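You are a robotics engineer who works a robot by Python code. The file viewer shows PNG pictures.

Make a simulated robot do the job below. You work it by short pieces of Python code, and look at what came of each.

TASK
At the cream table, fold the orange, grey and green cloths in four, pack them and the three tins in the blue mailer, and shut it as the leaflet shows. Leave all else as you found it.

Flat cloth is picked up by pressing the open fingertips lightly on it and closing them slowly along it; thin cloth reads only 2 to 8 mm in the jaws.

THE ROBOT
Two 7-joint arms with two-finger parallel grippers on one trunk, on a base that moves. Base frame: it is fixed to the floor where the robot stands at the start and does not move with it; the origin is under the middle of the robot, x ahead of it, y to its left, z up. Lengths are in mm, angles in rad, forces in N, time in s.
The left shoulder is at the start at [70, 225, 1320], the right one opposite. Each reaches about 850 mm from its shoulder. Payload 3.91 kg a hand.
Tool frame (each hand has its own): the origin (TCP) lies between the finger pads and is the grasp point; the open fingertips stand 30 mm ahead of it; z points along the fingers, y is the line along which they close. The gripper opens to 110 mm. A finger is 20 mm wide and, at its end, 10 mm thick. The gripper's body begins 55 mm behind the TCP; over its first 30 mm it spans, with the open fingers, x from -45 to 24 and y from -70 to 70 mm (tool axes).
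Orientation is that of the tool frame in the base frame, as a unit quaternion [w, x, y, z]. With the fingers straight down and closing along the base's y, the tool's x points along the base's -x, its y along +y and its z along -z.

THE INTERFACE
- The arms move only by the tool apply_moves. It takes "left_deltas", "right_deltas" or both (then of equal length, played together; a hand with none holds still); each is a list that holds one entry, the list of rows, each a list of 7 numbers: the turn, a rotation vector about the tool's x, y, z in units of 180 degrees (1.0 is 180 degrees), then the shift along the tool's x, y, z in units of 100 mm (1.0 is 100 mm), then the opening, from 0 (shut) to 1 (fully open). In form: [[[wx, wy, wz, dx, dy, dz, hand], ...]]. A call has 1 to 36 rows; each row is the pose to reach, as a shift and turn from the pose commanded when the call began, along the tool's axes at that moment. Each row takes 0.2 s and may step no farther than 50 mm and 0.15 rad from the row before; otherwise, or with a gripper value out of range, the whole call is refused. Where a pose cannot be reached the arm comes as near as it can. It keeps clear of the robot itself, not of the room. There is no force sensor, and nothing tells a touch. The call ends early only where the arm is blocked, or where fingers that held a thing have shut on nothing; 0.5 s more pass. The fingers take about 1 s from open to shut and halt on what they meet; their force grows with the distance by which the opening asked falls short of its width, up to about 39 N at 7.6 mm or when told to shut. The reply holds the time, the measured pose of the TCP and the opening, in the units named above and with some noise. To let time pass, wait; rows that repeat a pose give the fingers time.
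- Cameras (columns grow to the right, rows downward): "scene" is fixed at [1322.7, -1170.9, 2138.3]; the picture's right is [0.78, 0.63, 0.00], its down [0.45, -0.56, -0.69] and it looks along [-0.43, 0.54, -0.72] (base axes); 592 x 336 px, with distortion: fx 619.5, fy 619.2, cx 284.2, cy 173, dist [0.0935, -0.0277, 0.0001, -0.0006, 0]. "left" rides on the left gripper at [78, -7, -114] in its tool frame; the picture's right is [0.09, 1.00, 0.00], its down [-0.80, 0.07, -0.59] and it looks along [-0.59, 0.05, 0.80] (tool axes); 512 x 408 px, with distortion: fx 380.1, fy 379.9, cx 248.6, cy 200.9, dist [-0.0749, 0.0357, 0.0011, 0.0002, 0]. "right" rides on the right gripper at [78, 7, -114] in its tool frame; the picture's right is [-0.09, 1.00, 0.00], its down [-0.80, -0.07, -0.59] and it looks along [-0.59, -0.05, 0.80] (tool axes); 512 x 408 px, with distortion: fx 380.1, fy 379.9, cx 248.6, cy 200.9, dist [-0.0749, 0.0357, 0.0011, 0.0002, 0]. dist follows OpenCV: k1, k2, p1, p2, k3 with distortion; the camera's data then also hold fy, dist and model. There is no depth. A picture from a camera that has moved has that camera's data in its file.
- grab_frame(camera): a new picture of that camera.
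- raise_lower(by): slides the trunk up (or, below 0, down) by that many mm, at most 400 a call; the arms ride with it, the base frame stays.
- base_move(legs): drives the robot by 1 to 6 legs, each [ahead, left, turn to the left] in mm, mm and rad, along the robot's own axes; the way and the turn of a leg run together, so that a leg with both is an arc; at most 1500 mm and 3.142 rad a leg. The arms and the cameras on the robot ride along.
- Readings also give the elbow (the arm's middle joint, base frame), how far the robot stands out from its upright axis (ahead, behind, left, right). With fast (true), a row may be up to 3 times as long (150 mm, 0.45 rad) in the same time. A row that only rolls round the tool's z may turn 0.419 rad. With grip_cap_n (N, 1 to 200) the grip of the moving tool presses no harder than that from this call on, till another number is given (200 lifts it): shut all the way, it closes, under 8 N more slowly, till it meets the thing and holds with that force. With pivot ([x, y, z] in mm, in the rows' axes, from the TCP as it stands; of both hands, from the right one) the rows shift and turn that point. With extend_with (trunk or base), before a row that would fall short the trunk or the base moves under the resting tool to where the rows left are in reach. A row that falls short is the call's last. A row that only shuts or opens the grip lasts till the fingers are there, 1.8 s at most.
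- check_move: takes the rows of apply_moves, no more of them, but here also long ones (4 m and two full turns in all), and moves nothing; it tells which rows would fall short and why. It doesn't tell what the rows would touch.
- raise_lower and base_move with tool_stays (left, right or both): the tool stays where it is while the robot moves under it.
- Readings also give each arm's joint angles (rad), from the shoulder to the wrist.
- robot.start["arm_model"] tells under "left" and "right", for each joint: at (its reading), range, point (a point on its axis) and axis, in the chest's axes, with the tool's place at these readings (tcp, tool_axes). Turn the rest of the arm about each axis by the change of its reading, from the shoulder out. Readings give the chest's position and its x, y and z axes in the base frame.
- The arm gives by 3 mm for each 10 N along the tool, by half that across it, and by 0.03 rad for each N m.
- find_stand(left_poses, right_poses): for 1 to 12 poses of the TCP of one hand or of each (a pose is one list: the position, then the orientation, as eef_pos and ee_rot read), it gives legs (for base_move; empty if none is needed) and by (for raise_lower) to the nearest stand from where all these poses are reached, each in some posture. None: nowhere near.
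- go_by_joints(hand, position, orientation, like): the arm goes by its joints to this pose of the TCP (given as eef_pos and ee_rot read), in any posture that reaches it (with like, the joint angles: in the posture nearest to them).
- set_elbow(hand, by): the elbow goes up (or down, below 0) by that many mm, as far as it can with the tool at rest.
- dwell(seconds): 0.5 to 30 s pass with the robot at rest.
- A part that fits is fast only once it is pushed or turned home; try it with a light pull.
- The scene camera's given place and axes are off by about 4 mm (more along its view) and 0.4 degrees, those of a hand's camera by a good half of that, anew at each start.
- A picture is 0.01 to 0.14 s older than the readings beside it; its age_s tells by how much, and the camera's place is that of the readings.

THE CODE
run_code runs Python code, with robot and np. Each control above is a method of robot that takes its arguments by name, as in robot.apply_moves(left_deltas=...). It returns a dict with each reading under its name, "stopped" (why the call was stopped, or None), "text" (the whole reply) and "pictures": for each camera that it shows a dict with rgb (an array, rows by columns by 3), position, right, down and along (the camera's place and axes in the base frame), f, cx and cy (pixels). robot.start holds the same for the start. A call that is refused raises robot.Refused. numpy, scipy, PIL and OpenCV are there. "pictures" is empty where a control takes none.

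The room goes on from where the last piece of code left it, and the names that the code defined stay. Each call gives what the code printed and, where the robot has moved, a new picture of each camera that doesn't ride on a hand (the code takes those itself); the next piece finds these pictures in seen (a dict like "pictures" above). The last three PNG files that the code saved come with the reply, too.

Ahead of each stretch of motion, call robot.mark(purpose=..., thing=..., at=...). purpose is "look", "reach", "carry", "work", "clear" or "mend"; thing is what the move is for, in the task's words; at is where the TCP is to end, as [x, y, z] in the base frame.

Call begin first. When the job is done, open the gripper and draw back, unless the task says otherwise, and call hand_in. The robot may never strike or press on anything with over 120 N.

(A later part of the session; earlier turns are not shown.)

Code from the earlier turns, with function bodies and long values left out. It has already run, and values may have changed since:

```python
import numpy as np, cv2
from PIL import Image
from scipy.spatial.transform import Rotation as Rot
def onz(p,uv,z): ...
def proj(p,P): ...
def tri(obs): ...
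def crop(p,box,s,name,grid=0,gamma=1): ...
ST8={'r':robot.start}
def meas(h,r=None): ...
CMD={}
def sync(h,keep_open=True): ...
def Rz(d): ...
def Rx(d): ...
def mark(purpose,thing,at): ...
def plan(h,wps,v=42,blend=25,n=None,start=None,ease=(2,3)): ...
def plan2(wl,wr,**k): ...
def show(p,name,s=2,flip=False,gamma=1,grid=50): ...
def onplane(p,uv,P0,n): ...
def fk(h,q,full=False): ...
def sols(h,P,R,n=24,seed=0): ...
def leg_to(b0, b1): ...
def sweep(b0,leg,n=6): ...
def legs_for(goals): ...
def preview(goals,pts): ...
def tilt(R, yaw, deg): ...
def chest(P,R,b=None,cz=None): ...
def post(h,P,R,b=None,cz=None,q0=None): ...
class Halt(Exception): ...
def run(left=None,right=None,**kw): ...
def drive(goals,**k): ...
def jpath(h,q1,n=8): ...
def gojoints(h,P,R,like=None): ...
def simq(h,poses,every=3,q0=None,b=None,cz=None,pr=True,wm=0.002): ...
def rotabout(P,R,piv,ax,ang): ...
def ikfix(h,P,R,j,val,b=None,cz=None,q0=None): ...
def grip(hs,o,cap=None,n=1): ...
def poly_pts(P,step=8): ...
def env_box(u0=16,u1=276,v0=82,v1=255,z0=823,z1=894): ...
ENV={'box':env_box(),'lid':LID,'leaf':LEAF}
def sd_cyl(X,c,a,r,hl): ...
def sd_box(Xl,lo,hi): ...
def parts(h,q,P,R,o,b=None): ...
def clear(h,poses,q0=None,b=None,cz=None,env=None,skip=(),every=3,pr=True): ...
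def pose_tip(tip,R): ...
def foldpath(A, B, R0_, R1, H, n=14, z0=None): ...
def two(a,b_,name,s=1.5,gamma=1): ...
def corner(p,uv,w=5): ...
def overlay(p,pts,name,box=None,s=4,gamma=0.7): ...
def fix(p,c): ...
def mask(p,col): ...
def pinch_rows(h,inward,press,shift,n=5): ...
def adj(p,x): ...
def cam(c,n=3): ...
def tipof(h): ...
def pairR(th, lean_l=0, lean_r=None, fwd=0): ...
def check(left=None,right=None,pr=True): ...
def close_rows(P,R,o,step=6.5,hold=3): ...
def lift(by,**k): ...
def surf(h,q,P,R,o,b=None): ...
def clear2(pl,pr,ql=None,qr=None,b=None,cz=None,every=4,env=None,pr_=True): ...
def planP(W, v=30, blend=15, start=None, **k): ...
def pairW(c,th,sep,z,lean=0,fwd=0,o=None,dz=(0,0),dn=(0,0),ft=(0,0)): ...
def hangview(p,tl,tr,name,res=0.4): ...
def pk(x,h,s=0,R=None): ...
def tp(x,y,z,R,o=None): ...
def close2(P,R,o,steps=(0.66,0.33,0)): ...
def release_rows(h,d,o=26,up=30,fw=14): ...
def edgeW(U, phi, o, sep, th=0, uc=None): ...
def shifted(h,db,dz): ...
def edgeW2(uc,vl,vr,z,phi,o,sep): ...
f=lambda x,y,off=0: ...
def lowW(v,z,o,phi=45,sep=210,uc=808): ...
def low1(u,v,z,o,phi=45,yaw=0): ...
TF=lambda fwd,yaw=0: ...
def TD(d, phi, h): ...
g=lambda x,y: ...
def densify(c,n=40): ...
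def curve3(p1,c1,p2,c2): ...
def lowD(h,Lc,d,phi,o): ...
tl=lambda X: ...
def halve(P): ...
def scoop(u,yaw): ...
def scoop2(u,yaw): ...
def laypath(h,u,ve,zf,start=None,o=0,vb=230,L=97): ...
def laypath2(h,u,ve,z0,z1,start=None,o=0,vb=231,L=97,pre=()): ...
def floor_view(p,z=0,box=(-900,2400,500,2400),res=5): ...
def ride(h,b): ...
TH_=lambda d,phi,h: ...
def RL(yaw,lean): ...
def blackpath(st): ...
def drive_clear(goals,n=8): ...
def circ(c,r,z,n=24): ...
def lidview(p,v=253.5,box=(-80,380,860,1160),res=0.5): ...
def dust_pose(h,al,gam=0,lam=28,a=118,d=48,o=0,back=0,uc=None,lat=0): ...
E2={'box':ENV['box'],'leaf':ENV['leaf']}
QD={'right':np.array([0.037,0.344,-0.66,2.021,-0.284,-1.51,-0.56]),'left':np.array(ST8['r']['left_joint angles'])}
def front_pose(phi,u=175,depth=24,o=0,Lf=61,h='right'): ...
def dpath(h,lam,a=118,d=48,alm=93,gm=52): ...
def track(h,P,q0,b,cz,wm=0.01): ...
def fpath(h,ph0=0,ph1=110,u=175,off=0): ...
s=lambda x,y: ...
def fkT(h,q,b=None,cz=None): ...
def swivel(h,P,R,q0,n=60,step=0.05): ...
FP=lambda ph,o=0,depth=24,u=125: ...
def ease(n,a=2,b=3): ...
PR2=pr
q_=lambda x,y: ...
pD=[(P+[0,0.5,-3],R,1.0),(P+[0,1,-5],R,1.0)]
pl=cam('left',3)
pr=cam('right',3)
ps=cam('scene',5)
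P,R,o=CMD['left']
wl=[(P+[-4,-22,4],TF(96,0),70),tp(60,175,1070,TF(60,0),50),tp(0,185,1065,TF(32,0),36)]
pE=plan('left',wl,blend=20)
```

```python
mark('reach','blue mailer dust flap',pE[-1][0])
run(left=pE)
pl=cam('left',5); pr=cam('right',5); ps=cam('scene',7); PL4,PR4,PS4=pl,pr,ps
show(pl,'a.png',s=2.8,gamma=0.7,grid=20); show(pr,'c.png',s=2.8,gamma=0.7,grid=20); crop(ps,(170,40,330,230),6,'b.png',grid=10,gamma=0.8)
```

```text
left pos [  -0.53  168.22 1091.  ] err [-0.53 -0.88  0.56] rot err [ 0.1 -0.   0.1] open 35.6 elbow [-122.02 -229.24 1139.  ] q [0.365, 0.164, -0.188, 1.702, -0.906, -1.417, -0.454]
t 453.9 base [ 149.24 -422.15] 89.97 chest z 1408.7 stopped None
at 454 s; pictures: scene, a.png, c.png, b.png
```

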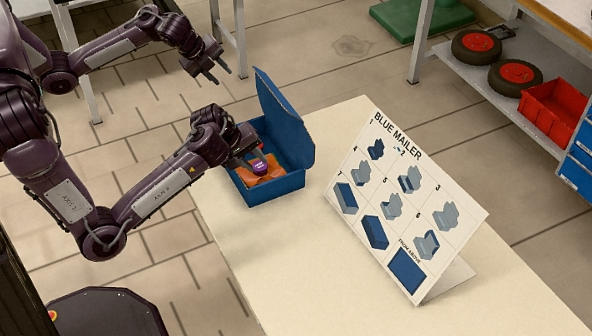

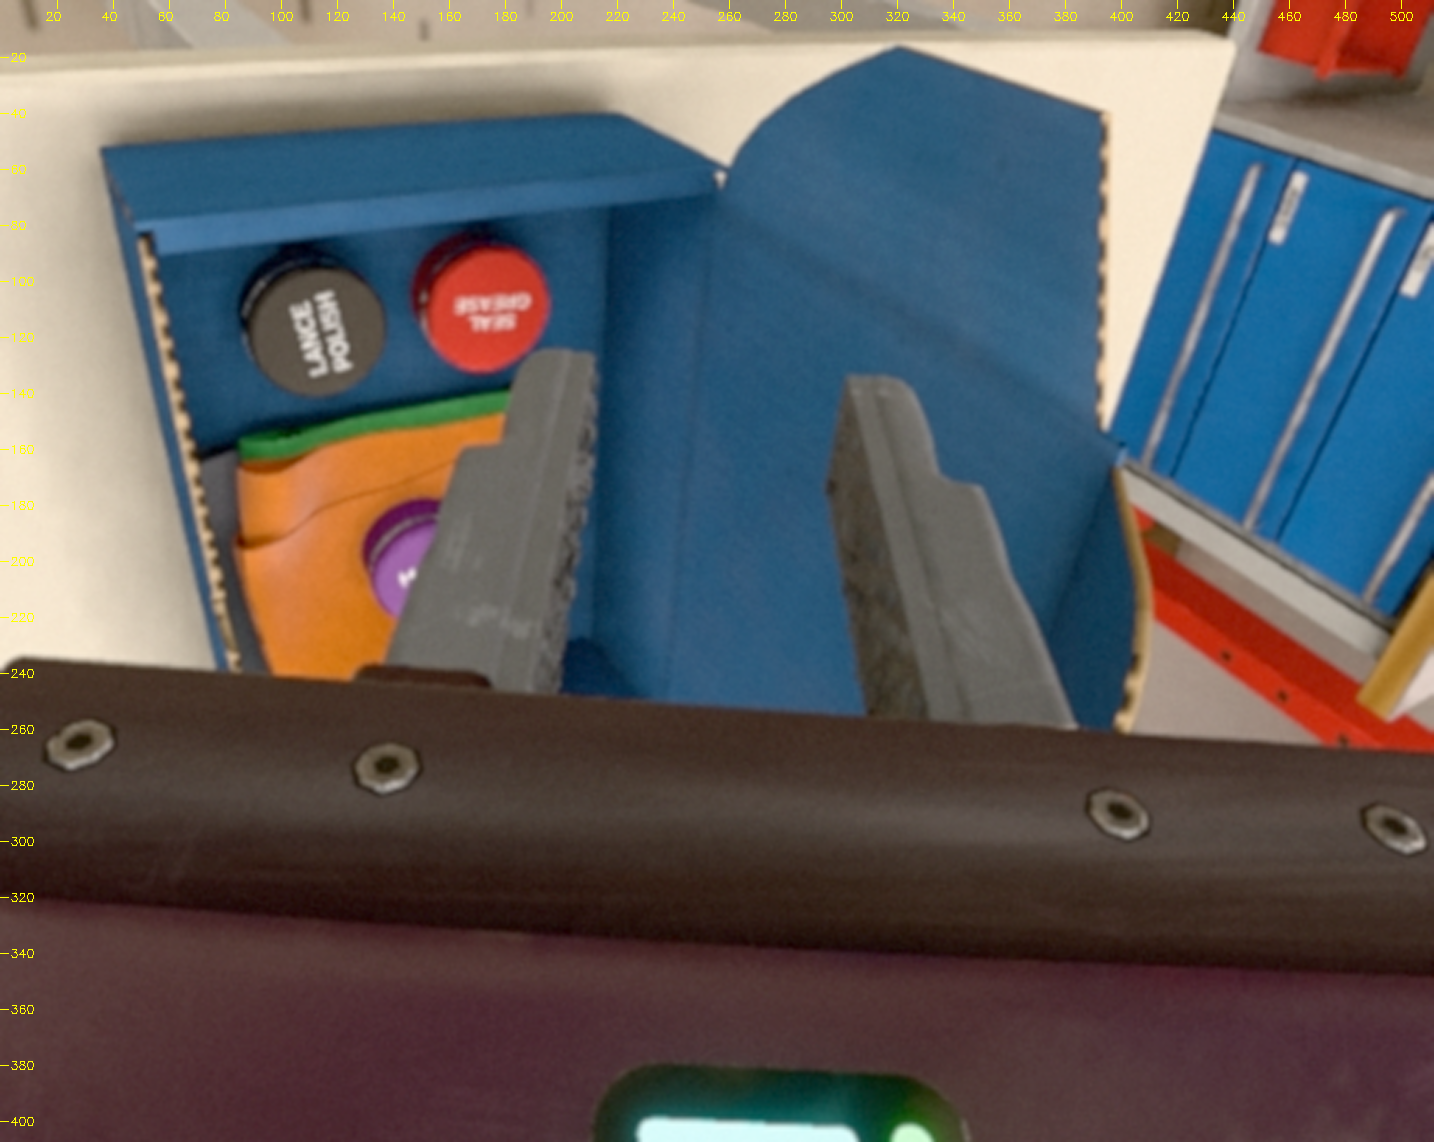

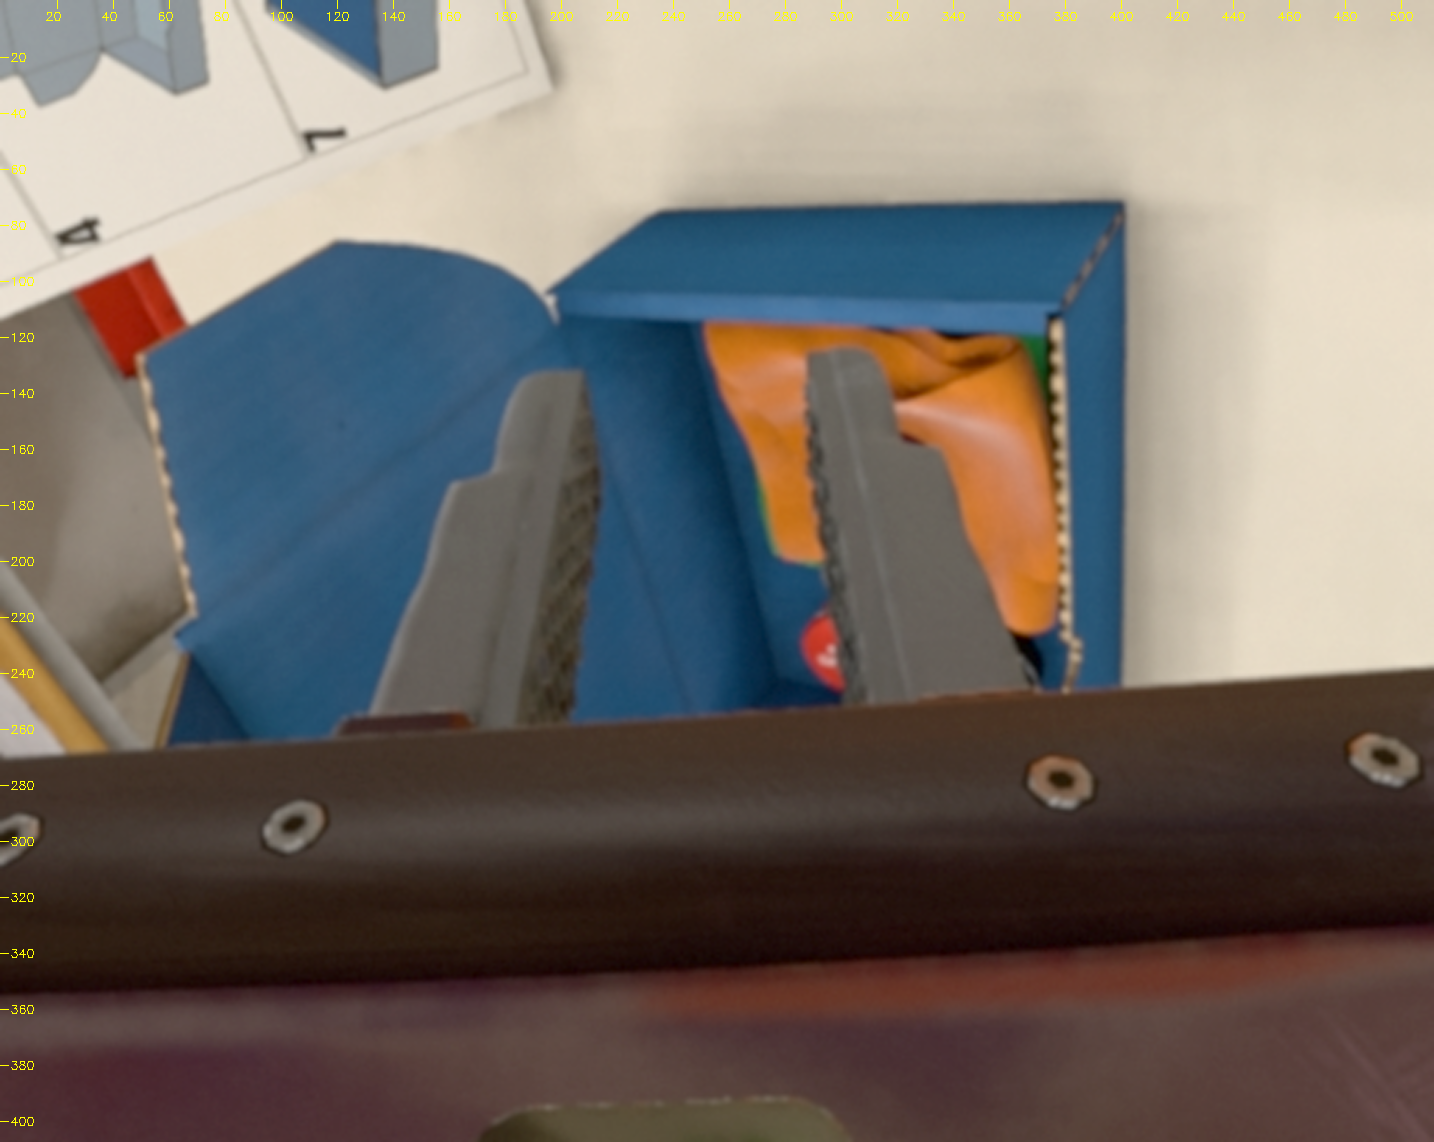

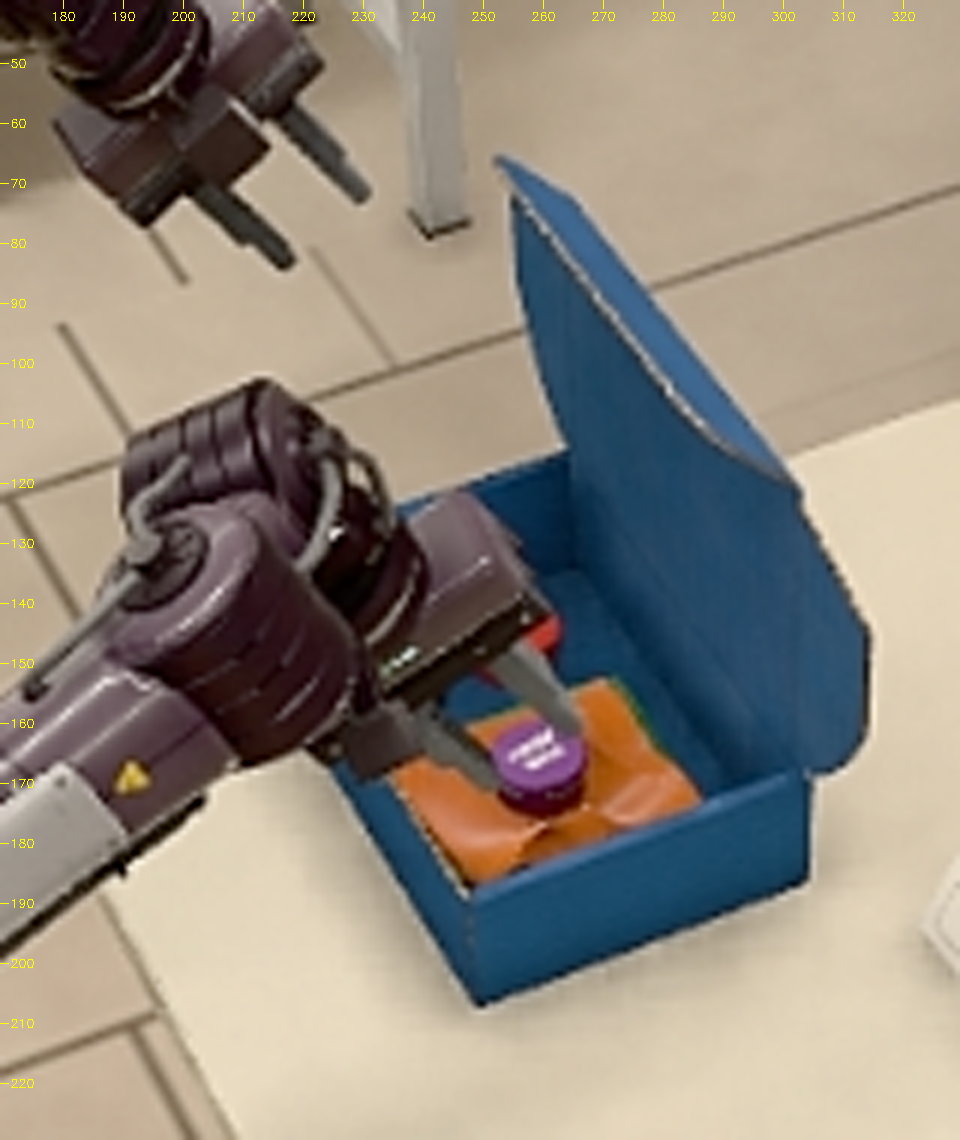

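```python
ex=np.array([1.,0,0]); ey=np.array([0,1.,0])
print('L rim',[np.round(onz(PL4,s(*p_),896),1) for p_ in [(730,168),(716,195),(133,218),(155,252),(243,670)]],'foot',[np.round(onz(PL4,s(*p_),820.5),1) for p_ in [(102,150),(620,114)]])
print('R rim',[np.round(onz(PR4,s(*p_),896),1) for p_ in [(547,291),(559,313),(1063,303),(1048,334),(1060,632)]],'foot',[np.round(onz(PR4,s(*p_),820.5),1) for p_ in [(1124,202),(660,211)]])
print('L low/up',onplane(PL4,s(900,46),[-33.5,0,0],ex),onplane(PL4,s(1104,112),[-33.5,0,0],ex),'crease',onplane(PL4,s(1126,447),[29.5,0,0],ex))
print('R low/up',onplane(PR4,s(335,241),[327,0,0],ex),onplane(PR4,s(141,357),[327,0,0],ex),'crease',onplane(PR4,s(175,637),[263.5,0,0],ex))
for vv in (290,294,298):
    print(vv,[np.round(onplane(p_,s(*x_),[0,vv,0],ey),1) for p_,x_ in [(PL4,(900,46)),(PL4,(1104,112)),(PL4,(1126,447)),(PR4,(335,241)),(PR4,(141,357)),(PR4,(175,637))]])
print(tri([(PR4,s(141,357)),(PS4,q_(869,630))]),tri([(PL4,s(1104,112)),(PS4,q_(497,157))]),tri([(PR4,s(175,637)),(PS4,q_(800,490))]))
def edge_err(ph,cv,obs):
    E=np.array([[u_,cv-59*np.sin(np.radians(ph)),1065+59*np.cos(np.radians(ph))] for u_ in np.linspace(50,245,400)])
    return [round(float(np.linalg.norm(proj(p_,E)-np.array(x_),axis=1).min()),2) for p_,x_ in obs]
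for ph in (35,40,45,50): print(ph,edge_err(ph,294,[(PS4,q_(600,298)),(PS4,q_(672,388)),(PL4,s(1124,725))]))
```

```text
L rim [array([ 19.6, 300.7, 896. ]), array([ 28.1, 296.3, 896. ]), array([ 16.9, 123.8, 896. ]), array([ 26. , 127.2, 896. ]), array([167.8, 126.8, 896. ])] foot [array([ 20.8, 125.7, 820.5]), array([ 21.4, 301.4, 820.5])]
R rim [array([277.4, 297.3, 896. ]), array([269.1, 295. , 896. ]), array([278. , 121.1, 896. ]), array([268.8, 125.4, 896. ]), array([162.5, 124.7, 896. ])] foot [array([275.8, 123.1, 820.5]), array([275.7, 298.3, 820.5])]
L low/up [-33.5  291.7  974.56] [ -33.5   294.36 1035.79] crease [  29.5   294.18 1066.76]
R low/up [327.   300.64 967.81] [ 327.    299.38 1035.18] crease [ 263.5   296.64 1066.17]
290 [array([-33.9, 290. , 976.4]), array([ -34.5,  290. , 1039.1]), array([  27.2,  290. , 1069.2]), array([330.2, 290. , 975.6]), array([ 329.9,  290. , 1039.6]), array([ 267.2,  290. , 1068.5])]
294 [array([-33. , 294. , 972.1]), array([ -33.6,  294. , 1036.1]), array([  29.4,  294. , 1066.9]), array([329. , 294. , 972.7]), array([ 328.6,  294. , 1037.7]), array([ 265. ,  294. , 1067.1])]
298 [array([-32. , 298. , 967.8]), array([ -32.7,  298. , 1033.1]), array([  31.6,  298. , 1064.5]), array([327.8, 298. , 969.7]), array([ 327.4,  298. , 1035.8]), array([ 262.7,  298. , 1065.7])]
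(array([ 329.02,  293.55, 1037.66]), array([0.4, 0.4])) (array([ -35.45,  288.56, 1041.72]), array([1.3, 1.3])) (array([ 265.78,  293.2 , 1067.17]), array([0.4, 0.4]))
35 [3.69, 3.52, 9.48]
40 [1.75, 1.52, 0.54]
45 [0.16, 0.44, 8.91]
50 [2.0, 2.33, 18.67]
at 454 s; pictures: none, as the robot has not moved
```

```python
HV=297.5; HZ=895.; UL,UR=30.,264.5
def DP(h,al,gam,lam=26,a=108,d=48,o=0.3,back=0,dv=0,lat=0):
    # gam: lid's lean from upright; dv: shift of the whole box
    sg=1 if h=='left' else -1; yaw=al if h=='left' else 180-al; R=RL(yaw,lam); e=Rz(yaw)@[1,0,0]
    tip=np.array([UL if h=='left' else UR,0,a])-e*d-R[:,2]*back+lat*(Rz(yaw)@[0,1,0])*sg
    M=Rx(gam); tip=np.array([0,HV+dv,HZ])+M@tip; return (pose_tip(tip,M@R),M@R,o)
def dseq(h,lam=26,alm=92,gm=55,drag=-42):
    P=[DP(h,0,1,lam,back=b_,o=36) for b_ in (50,25)]
    P+=[DP(h,al,1+7*al/alm,lam) for al in np.linspace(0,alm,9)]
    P+=[DP(h,alm,8+(gm-8)*t_,lam,dv=drag*t_) for t_ in np.linspace(0,1,7)[1:]]
    P+=[DP(h,alm,gm,lam,back=45,o=14,dv=drag)]
    return P
for bv,cz in ((-422,1409),(-422,1385),(-422,1360),(-400,1409),(-385,1409),(-385,1435)):
    for h in ('left','right'):
        o=track(h,dseq(h),QD[h],(149,bv,90),cz)
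        print(bv,cz,h,' '.join(f'{x[2]:.2f}' if x[1]<2 else ' -- ' for x in o))
o=track('right',dseq('right'),QD['right'],(149,-422,90),1385)
for x in o: print(x[0])
```

```text
-422 1409 left  --   --   --  0.30 0.20 0.13 0.09 0.09 0.13 0.20 0.26 0.33 0.42 0.50 0.55 0.56 0.53 0.58
-422 1409 right  --   --   --  0.31 0.20 0.13 0.09 0.09 0.12 0.19 0.26 0.33 0.42 0.50 0.54 0.56 0.53 0.58
-422 1385 left 0.14  --   --  0.28 0.19 0.13 0.10 0.10 0.13 0.20 0.27 0.34 0.42 0.50 0.56 0.58 0.56 0.61
-422 1385 right 0.09  --   --  0.28 0.19 0.13 0.10 0.09 0.13 0.20 0.27 0.33 0.42 0.50 0.56 0.58 0.56 0.61
-422 1360 left 0.31 0.20  --  0.27 0.19 0.14 0.11 0.11 0.14 0.21 0.28 0.34 0.42 0.50 0.56 0.60 0.59 0.64
-422 1360 right 0.31 0.19  --  0.27 0.19 0.13 0.10 0.10 0.14 0.21 0.28 0.33 0.41 0.50 0.56 0.59 0.59 0.64
-400 1409 left 0.41 0.34 0.26 0.29 0.21 0.17 0.16 0.19 0.26 0.34 0.41 0.50 0.59 0.66 0.68 0.67 0.62 0.63
-400 1409 right 0.39 0.38 0.26 0.28 0.20 0.15 0.14 0.16 0.23 0.31 0.38 0.46 0.55 0.62 0.65 0.64 0.60 0.64
-385 1409 left 0.38 0.41 0.40 0.31 0.25 0.21 0.22 0.27 0.36 0.45 0.52 0.66 0.77 0.83 0.71 0.60 0.52 0.47
-385 1409 right 0.33 0.35 0.36 0.26 0.19 0.15 0.15 0.20 0.28 0.37 0.45 0.56 0.65 0.71 0.73 0.71 0.64 0.58
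-385 1435 left 0.42 0.39 0.32 0.32 0.25 0.21 0.21 0.26 0.33 0.41 0.47 0.57 0.66 0.71 0.71 0.68 0.61 0.57
-385 1435 right 0.37 0.38 0.35 0.29 0.21 0.17 0.17 0.21 0.28 0.36 0.42 0.51 0.60 0.65 0.67 0.64 0.58 0.62
[ 1.29  0.06  0.49  0.12 -0.   -1.46 -1.76]
[ 1.21  0.01  0.49  0.23 -0.   -1.47 -1.76]
[ 1.13 -0.03  0.5   0.33 -0.   -1.48 -1.76]
[ 0.97 -0.12  0.49  0.64  0.06 -1.5  -1.64]
[ 0.81 -0.21  0.46  0.92  0.13 -1.51 -1.53]
[ 0.69 -0.27  0.4   1.11  0.19 -1.47 -1.39]
[ 0.58 -0.31  0.32  1.26  0.24 -1.4  -1.22]
[ 0.48 -0.31  0.21  1.36  0.28 -1.33 -1.01]
[ 0.39 -0.27  0.06  1.42  0.33 -1.26 -0.75]
[ 0.35 -0.2  -0.11  1.44  0.43 -1.21 -0.49]
[ 0.36 -0.13 -0.28  1.42  0.56 -1.19 -0.24]
[ 0.21 -0.07 -0.33  1.56  0.47 -1.03 -0.12]
[ 0.08  0.02 -0.4   1.63  0.43 -0.85  0.  ]
[-0.01  0.1  -0.47  1.65  0.45 -0.63  0.1 ]
[-0.06  0.15 -0.54  1.61  0.51 -0.41  0.17]
[-0.09  0.18 -0.6   1.52  0.57 -0.17  0.24]
[-0.09  0.16 -0.64  1.38  0.64  0.08  0.31]
[-0.21  0.21 -0.68  1.51  0.7   0.09  0.28]
at 454 s; pictures: none, as the robot has not moved
```

```python
def boxpts(hv,uc=148):
    P=[]
    for z in (830,860,896):
        for u_ in np.linspace(uc-129,uc+129,53): P+=[(u_,hv+1.5,z),(u_,hv-174.5,z)]
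        for v_ in np.linspace(hv-174.5,hv+1.5,36): P+=[(uc-129,v_,z),(uc+129,v_,z),(uc-121,v_,z),(uc+121,v_,z)]
    return np.array(P)
def lidpts(hv,gam,phi,al=None,uc=147.3,part='all'):
    P=[]
    if part in('all','panel'): P+=[(u_,0,a_) for u_ in np.linspace(uc-117,uc+117,40) for a_ in np.linspace(0,170,30)]
    if part in('all','front'):
        for r_ in np.linspace(0,59,13):
            w=111 if r_<42 else 94+np.sqrt(max(17**2-(r_-42)**2,0))
            P+=[(u_,-r_*np.sin(np.radians(phi)),170+r_*np.cos(np.radians(phi))) for u_ in np.linspace(uc-w,uc+w,45)]
    if al is not None:
        for d_ in np.linspace(0,62.5,11):
            for a_ in np.linspace(np.interp(d_,[0,30,48,62.5],[4,25,45,75]),163-d_*0.37,18):
                for sg in (-1,1): P.append((uc+sg*(117+d_*np.cos(np.radians(al))),-d_*np.sin(np.radians(al)),a_))
    return np.array(P)@Rx(gam).T+[0,hv,HZ]
ENV={'box':boxpts(297.5),'lid':lidpts(297.5,1,42,0),'leaf':ENV['leaf']}; E2={'box':ENV['box'],'leaf':ENV['leaf']}
a1=overlay(PL4,lidpts(297.5,1,42,0)[::5],None,s=1.5); a2=overlay(PR4,np.r_[lidpts(297.5,1,42,0)[::5],boxpts(297.5)[::3]],None,s=1.5); Image.fromarray(np.hstack([a1,a2])).save('a.png')
G=[(148,-385,90)]; _=drive_clear(G)
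```

```text
closest ([148.0, -385.0, 90.0], (36, 'left', 'f+', 'lid'))
at 454 s; pictures: a.png
```

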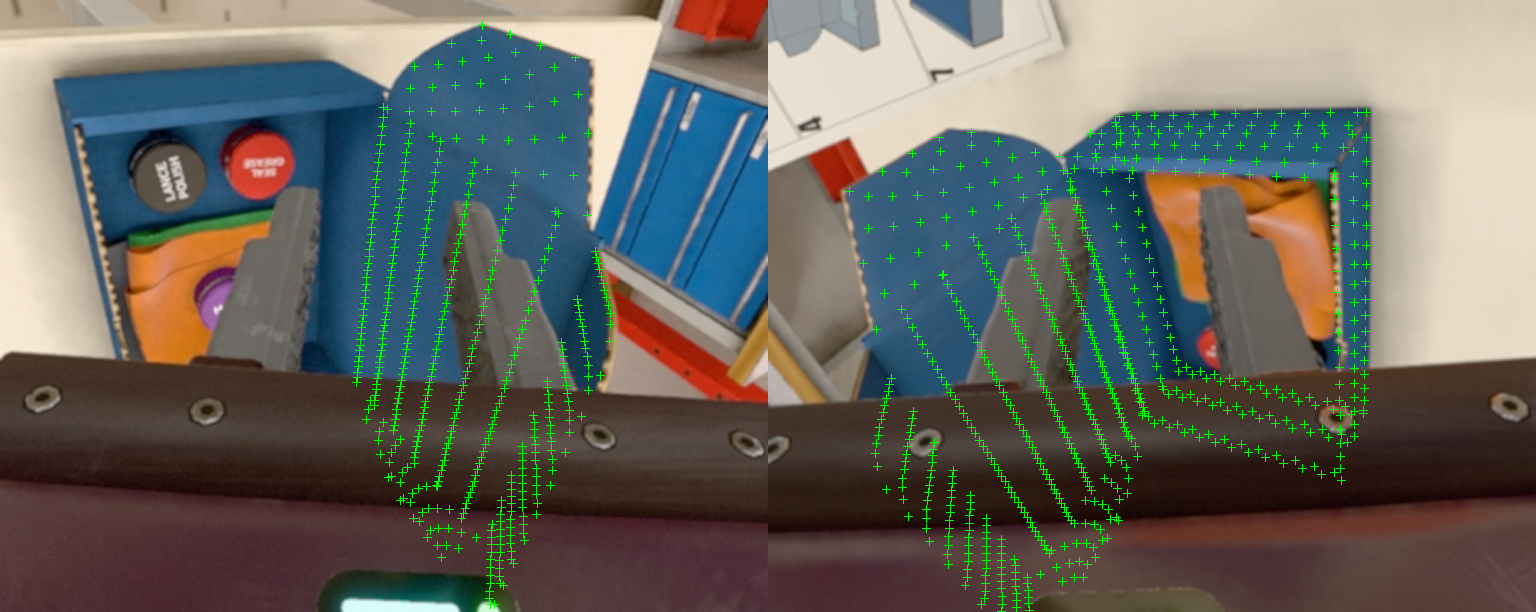

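```python
mark('reach','blue mailer dust flaps',ride('left',G[0])[0])
drive(G)
```

```text
left pos [  -1.38  208.09 1089.6 ] err [0. 0. 0.] rot err [0. 0. 0.] open 35.6 elbow [-123.22 -192.49 1139.  ] q [0.365, 0.164, -0.19, 1.702, -0.906, -1.417, -0.454]
right pos [ 326.57  159.6  1064.9 ] err [0. 0. 0.] rot err [0. 0. 0.] open 30.4 elbow [ 432.52 -240.48 1124.  ] q [0.19, 0.208, -0.091, 1.848, -1.023, -1.381, -0.258]
t 455.4 base [ 146.71 -384.14] 90.25 chest z 1408.6 stopped None
at 455 s; pictures: scene
```

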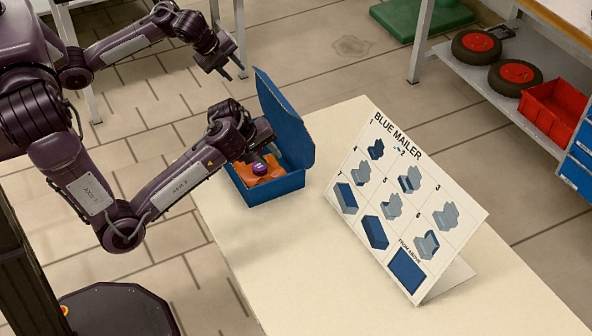

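```python
preL=DP('left',0,1,back=56,o=36); preR=DP('right',0,1,back=56,o=36)
wl=[tp(-35,255,1066,tilt(RL(0,14),90,15),36),preL]
wr=[tp(342,235,1066,tilt(RL(178,14),90,16),36),preR]
pL,pR=plan2(wl,wr,blend=40)
qL,qR=clear2(pL,pR,every=2)
full=lambda h:[DP(h,0,1,back=28,o=36)]+dseq(h)[2:]
check(pL,pR)
check(pL+full('left'),pR+full('right'))
clear2(full('left'),full('right'),ql=qL,qr=qR,every=2,env={'leaf':ENV['leaf']})
```

```text
0 [  -6.  213. 1090.] [ 0.39  0.1  -0.12  1.63 -0.94 -1.43 -0.5 ] e 0.0 m 0.5
   2 [ -29.  235. 1093.] [ 0.56 -0.15  0.3   1.39 -1.1  -1.62 -0.73] e 0.0 m 0.25
   4 [ -47.  265. 1089.] [ 0.8  -0.15  0.55  1.03 -1.02 -1.72 -0.92] e 0.0 m 0.25
   6 [ -54.  289. 1082.] [ 0.99 -0.02  0.58  0.62 -0.85 -1.65 -1.03] e 0.0 m 0.35
   7 [ -56.  294. 1080.] [ 1.04  0.02  0.56  0.51 -0.79 -1.62 -1.08] e 0.0 m 0.39
left rows 8 clear {'box': (153.7, 'f-', 0), 'lid': (25.6, 'f+', 5), 'leaf': (367.6, 'f+', 0)} min margin 0.22 max err 0.0 j6min -1.72
   0 [ 330.  168. 1069.] [ 0.23  0.11  0.03  1.77 -1.11 -1.41 -0.33] e 0.0 m 0.36
   2 [ 343.  208. 1086.] [ 0.52 -0.23  0.5   1.49 -1.29 -1.69 -0.67] e 0.0 m 0.17
   4 [ 350.  254. 1088.] [ 0.79 -0.17  0.66  1.08 -1.1  -1.78 -0.9 ] e 0.0 m 0.23
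   6 [ 350.  288. 1082.] [ 0.98 -0.    0.61  0.63 -0.9  -1.67 -1.01] e 0.0 m 0.34
   7 [ 350.  294. 1080.] [ 1.04  0.04  0.58  0.51 -0.82 -1.62 -1.07] e 0.0 m 0.38
right rows 8 clear {'box': (139.1, 'f+', 0), 'lid': (25.8, 'f-', 6), 'leaf': (120.2, 'f-', 7)} min margin 0.16 max err 0.0 j6min -1.78
arm-arm (221.9, 'elbow', 3) camera index -1.4 -1.47
every row is in reach
every row is in reach
   0 [ -43.  295. 1055.] [ 1.02  0.02  0.5   0.46 -0.73 -1.53 -1.12] e 0.0 m 0.42
   2 [ -30.  281. 1029.] [ 0.84 -0.06  0.49  0.73 -0.81 -1.49 -0.88] e 0.0 m 0.34
   4 [ -20.  254. 1028.] [ 0.55 -0.18  0.41  1.19 -0.75 -1.43 -0.54] e 0.0 m 0.23
   6 [  -3.  234. 1025.] [ 0.32 -0.13  0.12  1.46 -0.47 -1.29 -0.22] e 0.0 m 0.27
   8 [  20.  221. 1021.] [ 0.23  0.02 -0.25  1.57 -0.02 -1.22  0.1 ] e 0.0 m 0.42
   10 [  32.  195. 1008.] [ 0.16  0.19 -0.55  1.65  0.32 -1.06  0.3 ] e 0.0 m 0.59
   12 [ 32. 154. 978.] [ 0.03  0.33 -0.75  1.68  0.59 -0.66  0.34] e 0.0 m 0.73
   14 [ 32. 122. 942.] [-0.04  0.32 -0.87  1.5   0.78 -0.19  0.41] e 0.0 m 0.68
   16 [ 33.  65. 929.] [-0.15  0.31 -0.92  1.44  0.93  0.06  0.44] e 0.0 m 0.54
left rows 17 clear {'leaf': (319.2, 'f-', 9)} min margin 0.23 max err 0.0 j6min -1.53
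   0 [ 338.  295. 1055.] [ 1.02  0.04  0.52  0.45 -0.75 -1.53 -1.11] e 0.0 m 0.42
   2 [ 324.  281. 1029.] [ 0.84 -0.04  0.52  0.73 -0.84 -1.49 -0.87] e 0.0 m 0.36
   4 [ 315.  254. 1028.] [ 0.56 -0.17  0.44  1.19 -0.79 -1.43 -0.52] e 0.0 m 0.24
   6 [ 297.  234. 1025.] [ 0.32 -0.13  0.16  1.47 -0.5  -1.29 -0.21] e 0.0 m 0.27
   8 [ 275.  221. 1021.] [ 0.22  0.02 -0.22  1.58 -0.05 -1.22  0.11] e 0.0 m 0.42
   10 [ 262.  195. 1008.] [ 0.15  0.2  -0.51  1.66  0.29 -1.06  0.31] e 0.0 m 0.6
   12 [262. 154. 978.] [ 0.01  0.34 -0.72  1.69  0.57 -0.65  0.35] e 0.0 m 0.74
   14 [262. 122. 942.] [-0.07  0.32 -0.83  1.51  0.76 -0.18  0.4 ] e 0.0 m 0.7
   16 [262.  65. 929.] [-0.18  0.31 -0.88  1.46  0.91  0.08  0.44] e 0.0 m 0.56
right rows 17 clear {'leaf': (104.7, 'f-', 0)} min margin 0.23 max err 0.0 j6min -1.53
arm-arm (94.8, 'j6', 16) camera index -1.29 -1.3
at 455 s; pictures: scene
```

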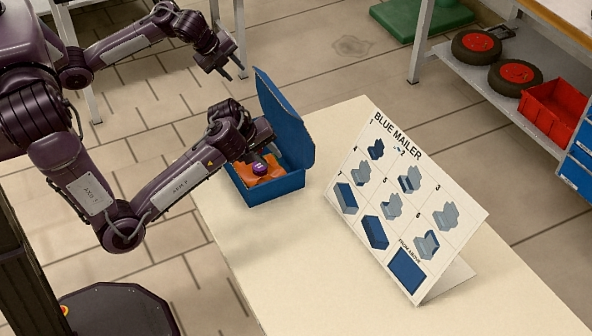

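```python
mark('reach','blue mailer dust flaps',DP('left',0,1)[0])
run(pL,pR)
pl=cam('left',5); pr=cam('right',5); PL5,PR5=pl,pr
two(pl,pr,'a.png',gamma=0.7)
a1=overlay(pl,lidpts(297.5,1,42,0)[::3],None,s=1.5); a2=overlay(pr,lidpts(297.5,1,42,0)[::3],None,s=1.5); Image.fromarray(np.hstack([a1,a2])).save('b.png')
```

```text
left pos [ -56.19  292.75 1081.2 ] err [-0.49 -1.51  0.93] rot err [0.3 0.  0.1] open 35.6 elbow [ -90.71  -52.81 1265.  ] q [1.016, 0.002, 0.613, 0.578, -0.883, -1.665, -1.014]
right pos [ 349.81  292.8  1081.7 ] err [-0.39 -1.47  1.43] rot err [ 0.1 -0.1  0.2] open 36.4 elbow [ 346.06  -65.56 1244.  ] q [0.927, -0.115, 0.447, 0.822, 0.169, -1.745, -1.927]
t 459.6 base [ 146.61 -384.4 ] 90.25 chest z 1409.1 stopped None
at 460 s; pictures: scene, a.png, b.png
```

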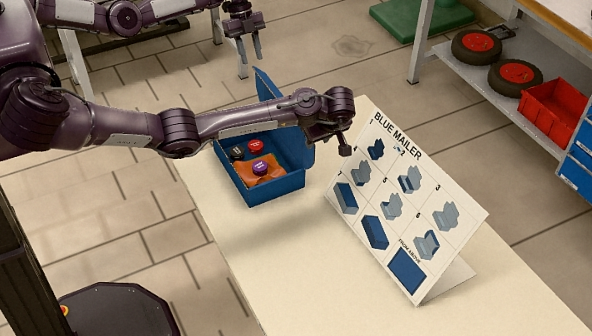

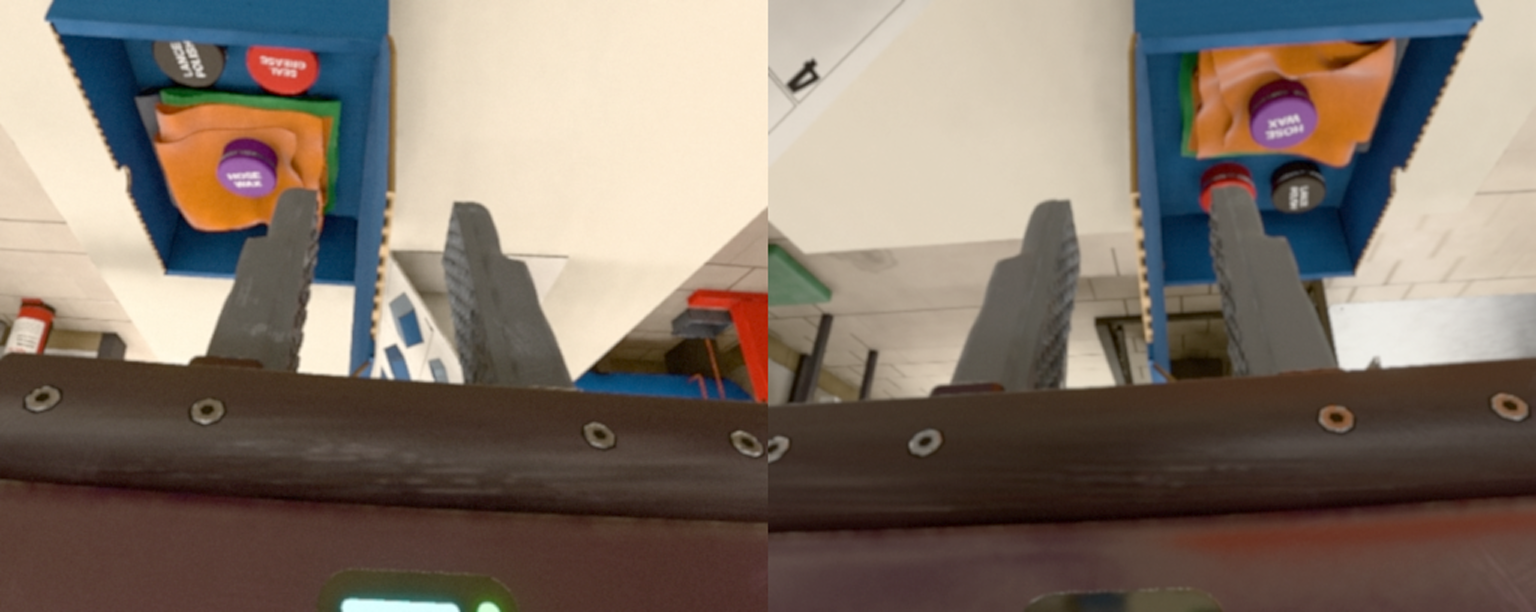

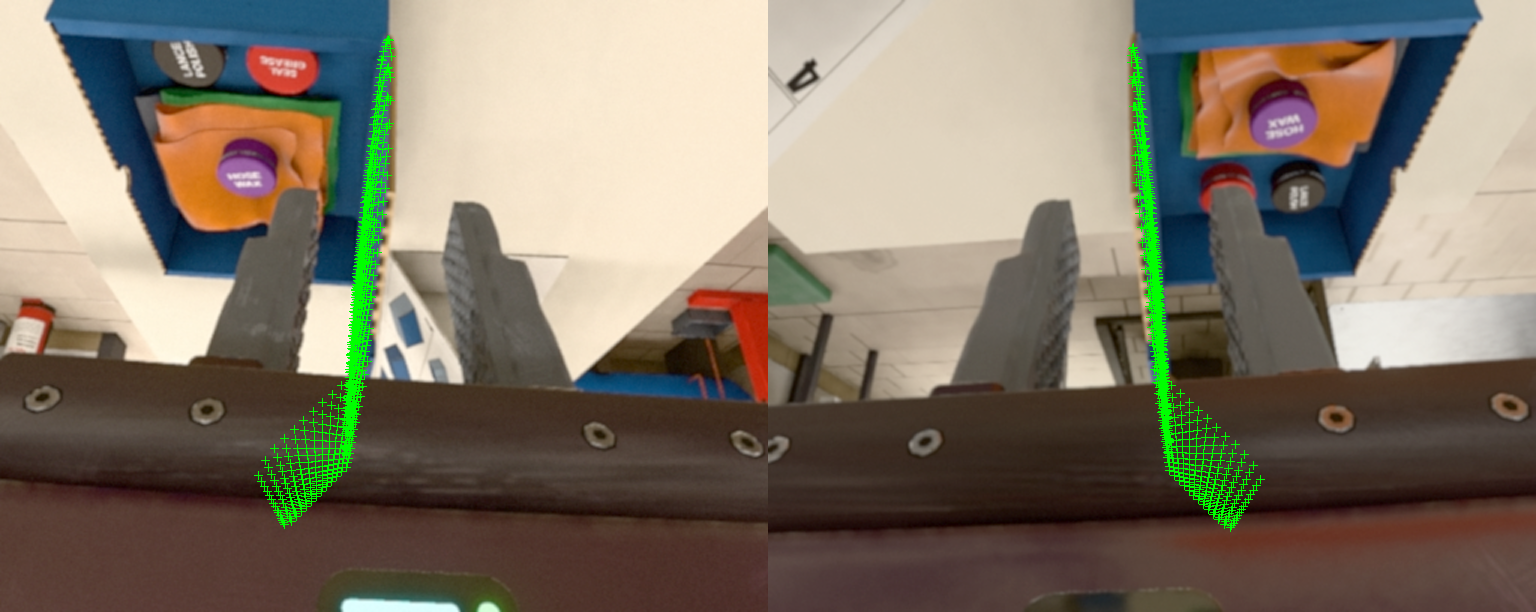

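```python
print(onplane(PL5,f(391,192),[-32.5,0,0],ex),onplane(PR5,g(1135,192),[327,0,0],ex))
for h in CMD: sync(h)
UL,UR=30.5,264.5
gL=DP('left',0,0.3,o=36); gR=DP('right',0,0.3,o=36)
pL,pR=plan2([gL],[gR],v=24,ease=(1,2))
if check(pL,pR):
    mark('reach','blue mailer dust flaps',gL[0])
    run(pL,pR)
    grip(['left','right'],0.4,cap=16)
pl=cam('left',3); pr=cam('right',3)
two(pl,pr,'a.png',gamma=0.7)
```

```text
[ -32.5   296.37 1034.49] [ 327.    295.49 1035.17]
every row is in reach
left pos [ -29.68  296.25 1030.6 ] err [ 0.97 -0.55  0.64] rot err [-0.4 -0.1 -0.3] open 35.6 elbow [ -97.74  -49.4  1272.  ] q [1.035, 0.035, 0.45, 0.372, -0.689, -1.456, -1.145]
right pos [ 325.33  296.03 1030.3 ] err [-0.32 -0.77  0.34] rot err [ 0.   0.2 -0.3] open 36.4 elbow [ 345.24  -63.74 1247.  ] q [0.941, -0.12, 0.478, 0.646, 0.143, -1.587, -1.901]
t 461.6 base [ 146.7  -384.36] 90.25 chest z 1409.1 stopped None
left pos [ -30.32  295.96 1031.1 ] err [ 0.33 -0.84  1.14] rot err [-0.1 -0.2 -0.2] open 2.6 elbow [ -96.96  -51.13 1270.  ] q [1.026, 0.035, 0.457, 0.387, -0.709, -1.457, -1.133]
right pos [ 325.11  296.26 1030.1 ] err [-0.54 -0.54  0.14] rot err [-0.1  0.1 -0.1] open 2.3 elbow [ 345.74  -62.42 1249.  ] q [0.944, -0.117, 0.475, 0.635, 0.141, -1.585, -1.899]
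t 464.2 base [ 146.7  -384.36] 90.25 chest z 1409.1 stopped None
at 464 s; pictures: scene, a.png
```

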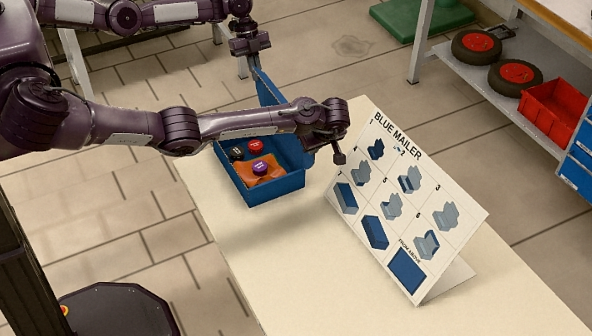

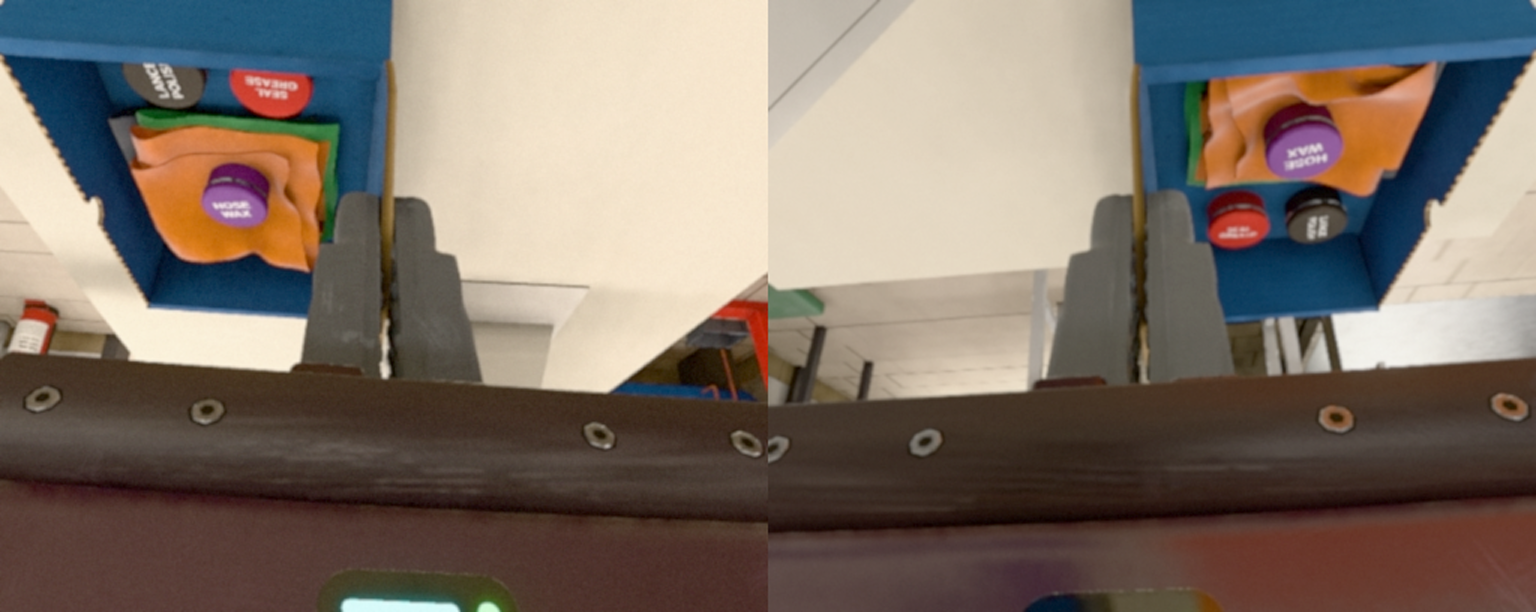

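```python
def up(p,dz): return (p[0]+[0,0,dz],p[1],p[2])
ts=ease(17,1,2)
mk=lambda h:[up(DP(h,95*t_,0.3+13.7*t_**2,o=0.4),0.8*t_) for t_ in ts]
pL,pR=mk('left'),mk('right')
print(max(np.degrees(Rot.from_matrix(a_[1].T@b_[1]).magnitude()) for a_,b_ in zip(pL,pL[1:])))
clear2(pL,pR,every=4,env=E2)
rest=lambda h:[DP(h,95,14+41*t_,dv=-42*t_,o=0.4) for t_ in np.linspace(0,1,8)[1:]]
if check(pL+rest('left'),pR+rest('right')):
    mark('work','blue mailer dust flaps',pL[-1][0])
    run(pL,pR)
pl=cam('left',3); pr=cam('right',3); ps=cam('scene',5)
two(pl,pr,'a.png',gamma=0.7); crop(ps,(170,40,330,230),6,'b.png',grid=10,gamma=0.8)
```

```text
6.1825631898757
   0 [ -31.  292. 1030.] [ 0.99  0.01  0.45  0.45 -0.7  -1.44 -1.07] e 0.0 m 0.41
   4 [ -24.  265. 1029.] [ 0.66 -0.14  0.46  1.03 -0.79 -1.47 -0.62] e 0.0 m 0.26
   8 [  -7.  239. 1026.] [ 0.38 -0.15  0.21  1.4  -0.57 -1.33 -0.28] e 0.0 m 0.25
   12 [  16.  218. 1020.] [ 0.2   0.02 -0.2   1.59 -0.12 -1.17  0.07] e 0.0 m 0.42
   16 [  36.  206. 1012.] [ 0.22  0.15 -0.55  1.6   0.36 -1.11  0.31] e 0.0 m 0.55
left rows 17 clear {'box': (86.4, 'f+', 16), 'leaf': (320.2, 'f-', 16)} min margin 0.23 max err 0.0 j6min -1.49
   0 [ 326.  292. 1030.] [ 0.92 -0.12  0.49  0.67  0.17 -1.57 -1.87] e 0.0 m 0.28
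   4 [ 319.  265. 1029.] [ 0.66 -0.27  0.41  1.13  0.38 -1.53 -1.68] e 0.0 m 0.13
   8 [ 302.  239. 1026.] [ 0.44 -0.4   0.3   1.41  0.55 -1.34 -1.45] e 0.0 m 0.0
   12 [ 279.  218. 1020.] [ 0.21 -0.39  0.06  1.57  0.53 -1.1  -0.91] e 0.0 m 0.01
   16 [ 259.  206. 1012.] [ 0.11 -0.31 -0.18  1.58  0.68 -0.9  -0.5 ] e 0.0 m 0.09
right rows 17 clear {'box': (86.4, 'f-', 16), 'leaf': (107.9, 'f-', 0)} min margin 0.0 max err 10.1 j6min -1.58
arm-arm (77.9, 'j5', 16) camera index -1.31 -1.26
every row is in reach
left pos [  36.76  201.58 1014.4 ] err [ 0.93 -4.16  2.38] rot err [-0.3  0.1  0.1] open 2.6 elbow [-116.59 -238.86 1121.  ] q [0.206, 0.164, -0.553, 1.635, 0.374, -1.129, 0.302]
right pos [ 259.21  202.96 1012.2 ] err [ 0.04 -2.78  0.18] rot err [ 0.   0.3 -0.3] open 2.3 elbow [ 409.27 -239.99 1120.  ] q [0.197, 0.159, -0.538, 1.632, 0.375, -1.115, 0.293]
t 469.1 base [ 146.7  -384.36] 90.25 chest z 1408.7 stopped None
at 469 s; pictures: scene, a.png, b.png
```

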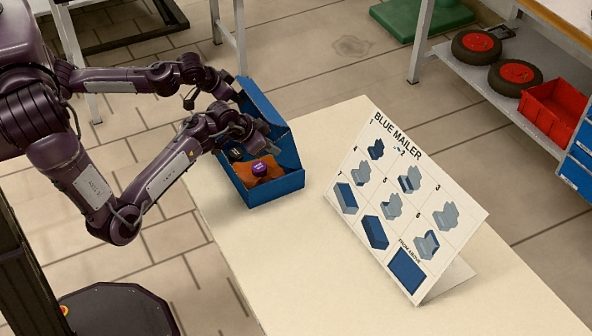

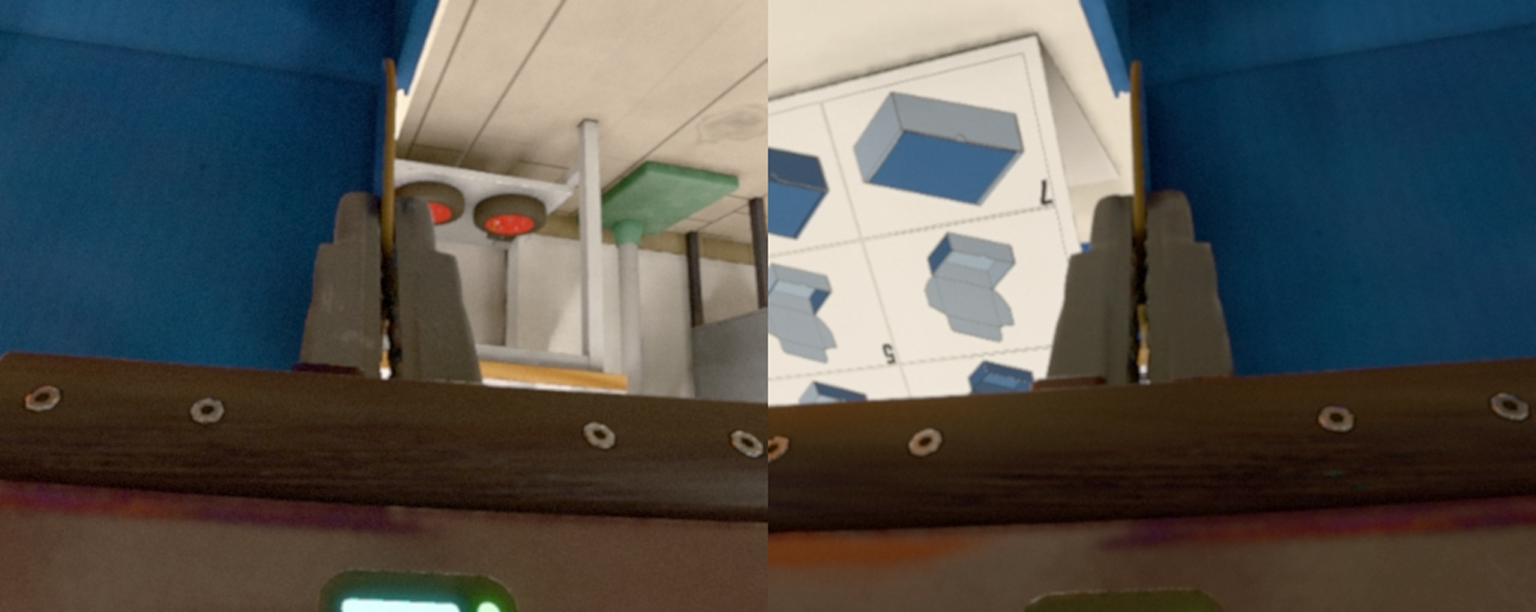

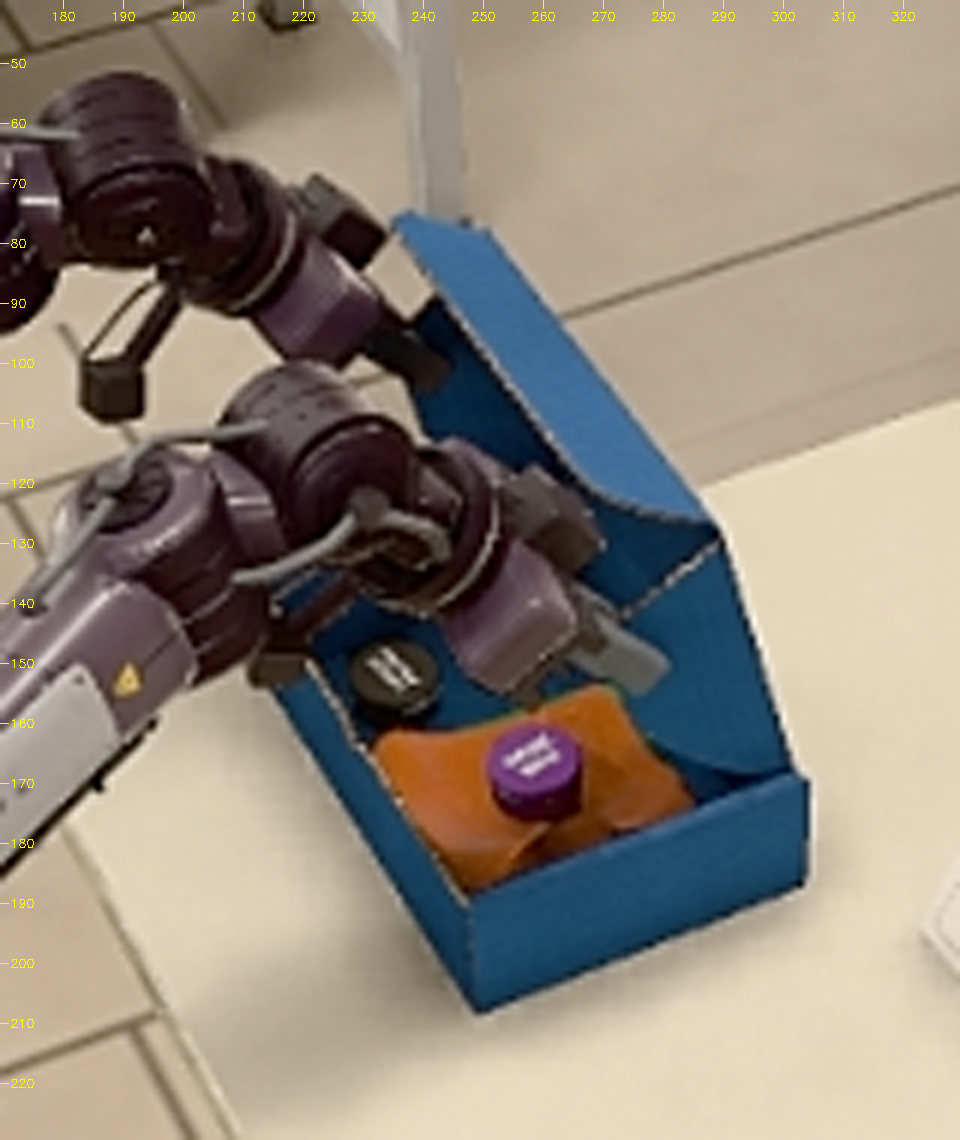

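```python
r=robot.grab_frame(camera='left'); print([k for k in r if k not in('pictures','text')])
for h in CMD:
    if h+'_eef_pos' in r: print(h,meas(h,r)[0]-CMD[h][0])
print(r.get('chest position'),ST8['r'].get('chest position'))
M_=np.r_[lidpts(297.5,14,42,95)[::2],boxpts(297.5)[::2]]
key=lambda hv,gam,phi,al:np.r_[np.array([[31,0,170],[264.5,0,170],[264.5-0,0,0],[31,0,0]]+[[147.5+sg*(117+d_*np.cos(np.radians(al))),-d_*np.sin(np.radians(al)),a_] for sg in(-1,1) for d_,a_ in((62.5,75),(62.5,140),(48,45),(30,25))]+[[u_,-59*np.sin(np.radians(phi)),170+59*np.cos(np.radians(phi))] for u_ in (60,100,150,200,240)])@Rx(gam).T+[0,hv,HZ],
    np.array([[u_,v_,z_] for u_ in(19,277) for v_ in (hv+1.5,hv-174.5) for z_ in(820.5,896)])]
overlay(ps,key(297.5,14,42,95),'b.png',box=(200,60,320,220),s=8)
```

```text
['stopped', 'taken']
None [228.5, -774.9, 1408.7]
at 469 s; pictures: b.png
```

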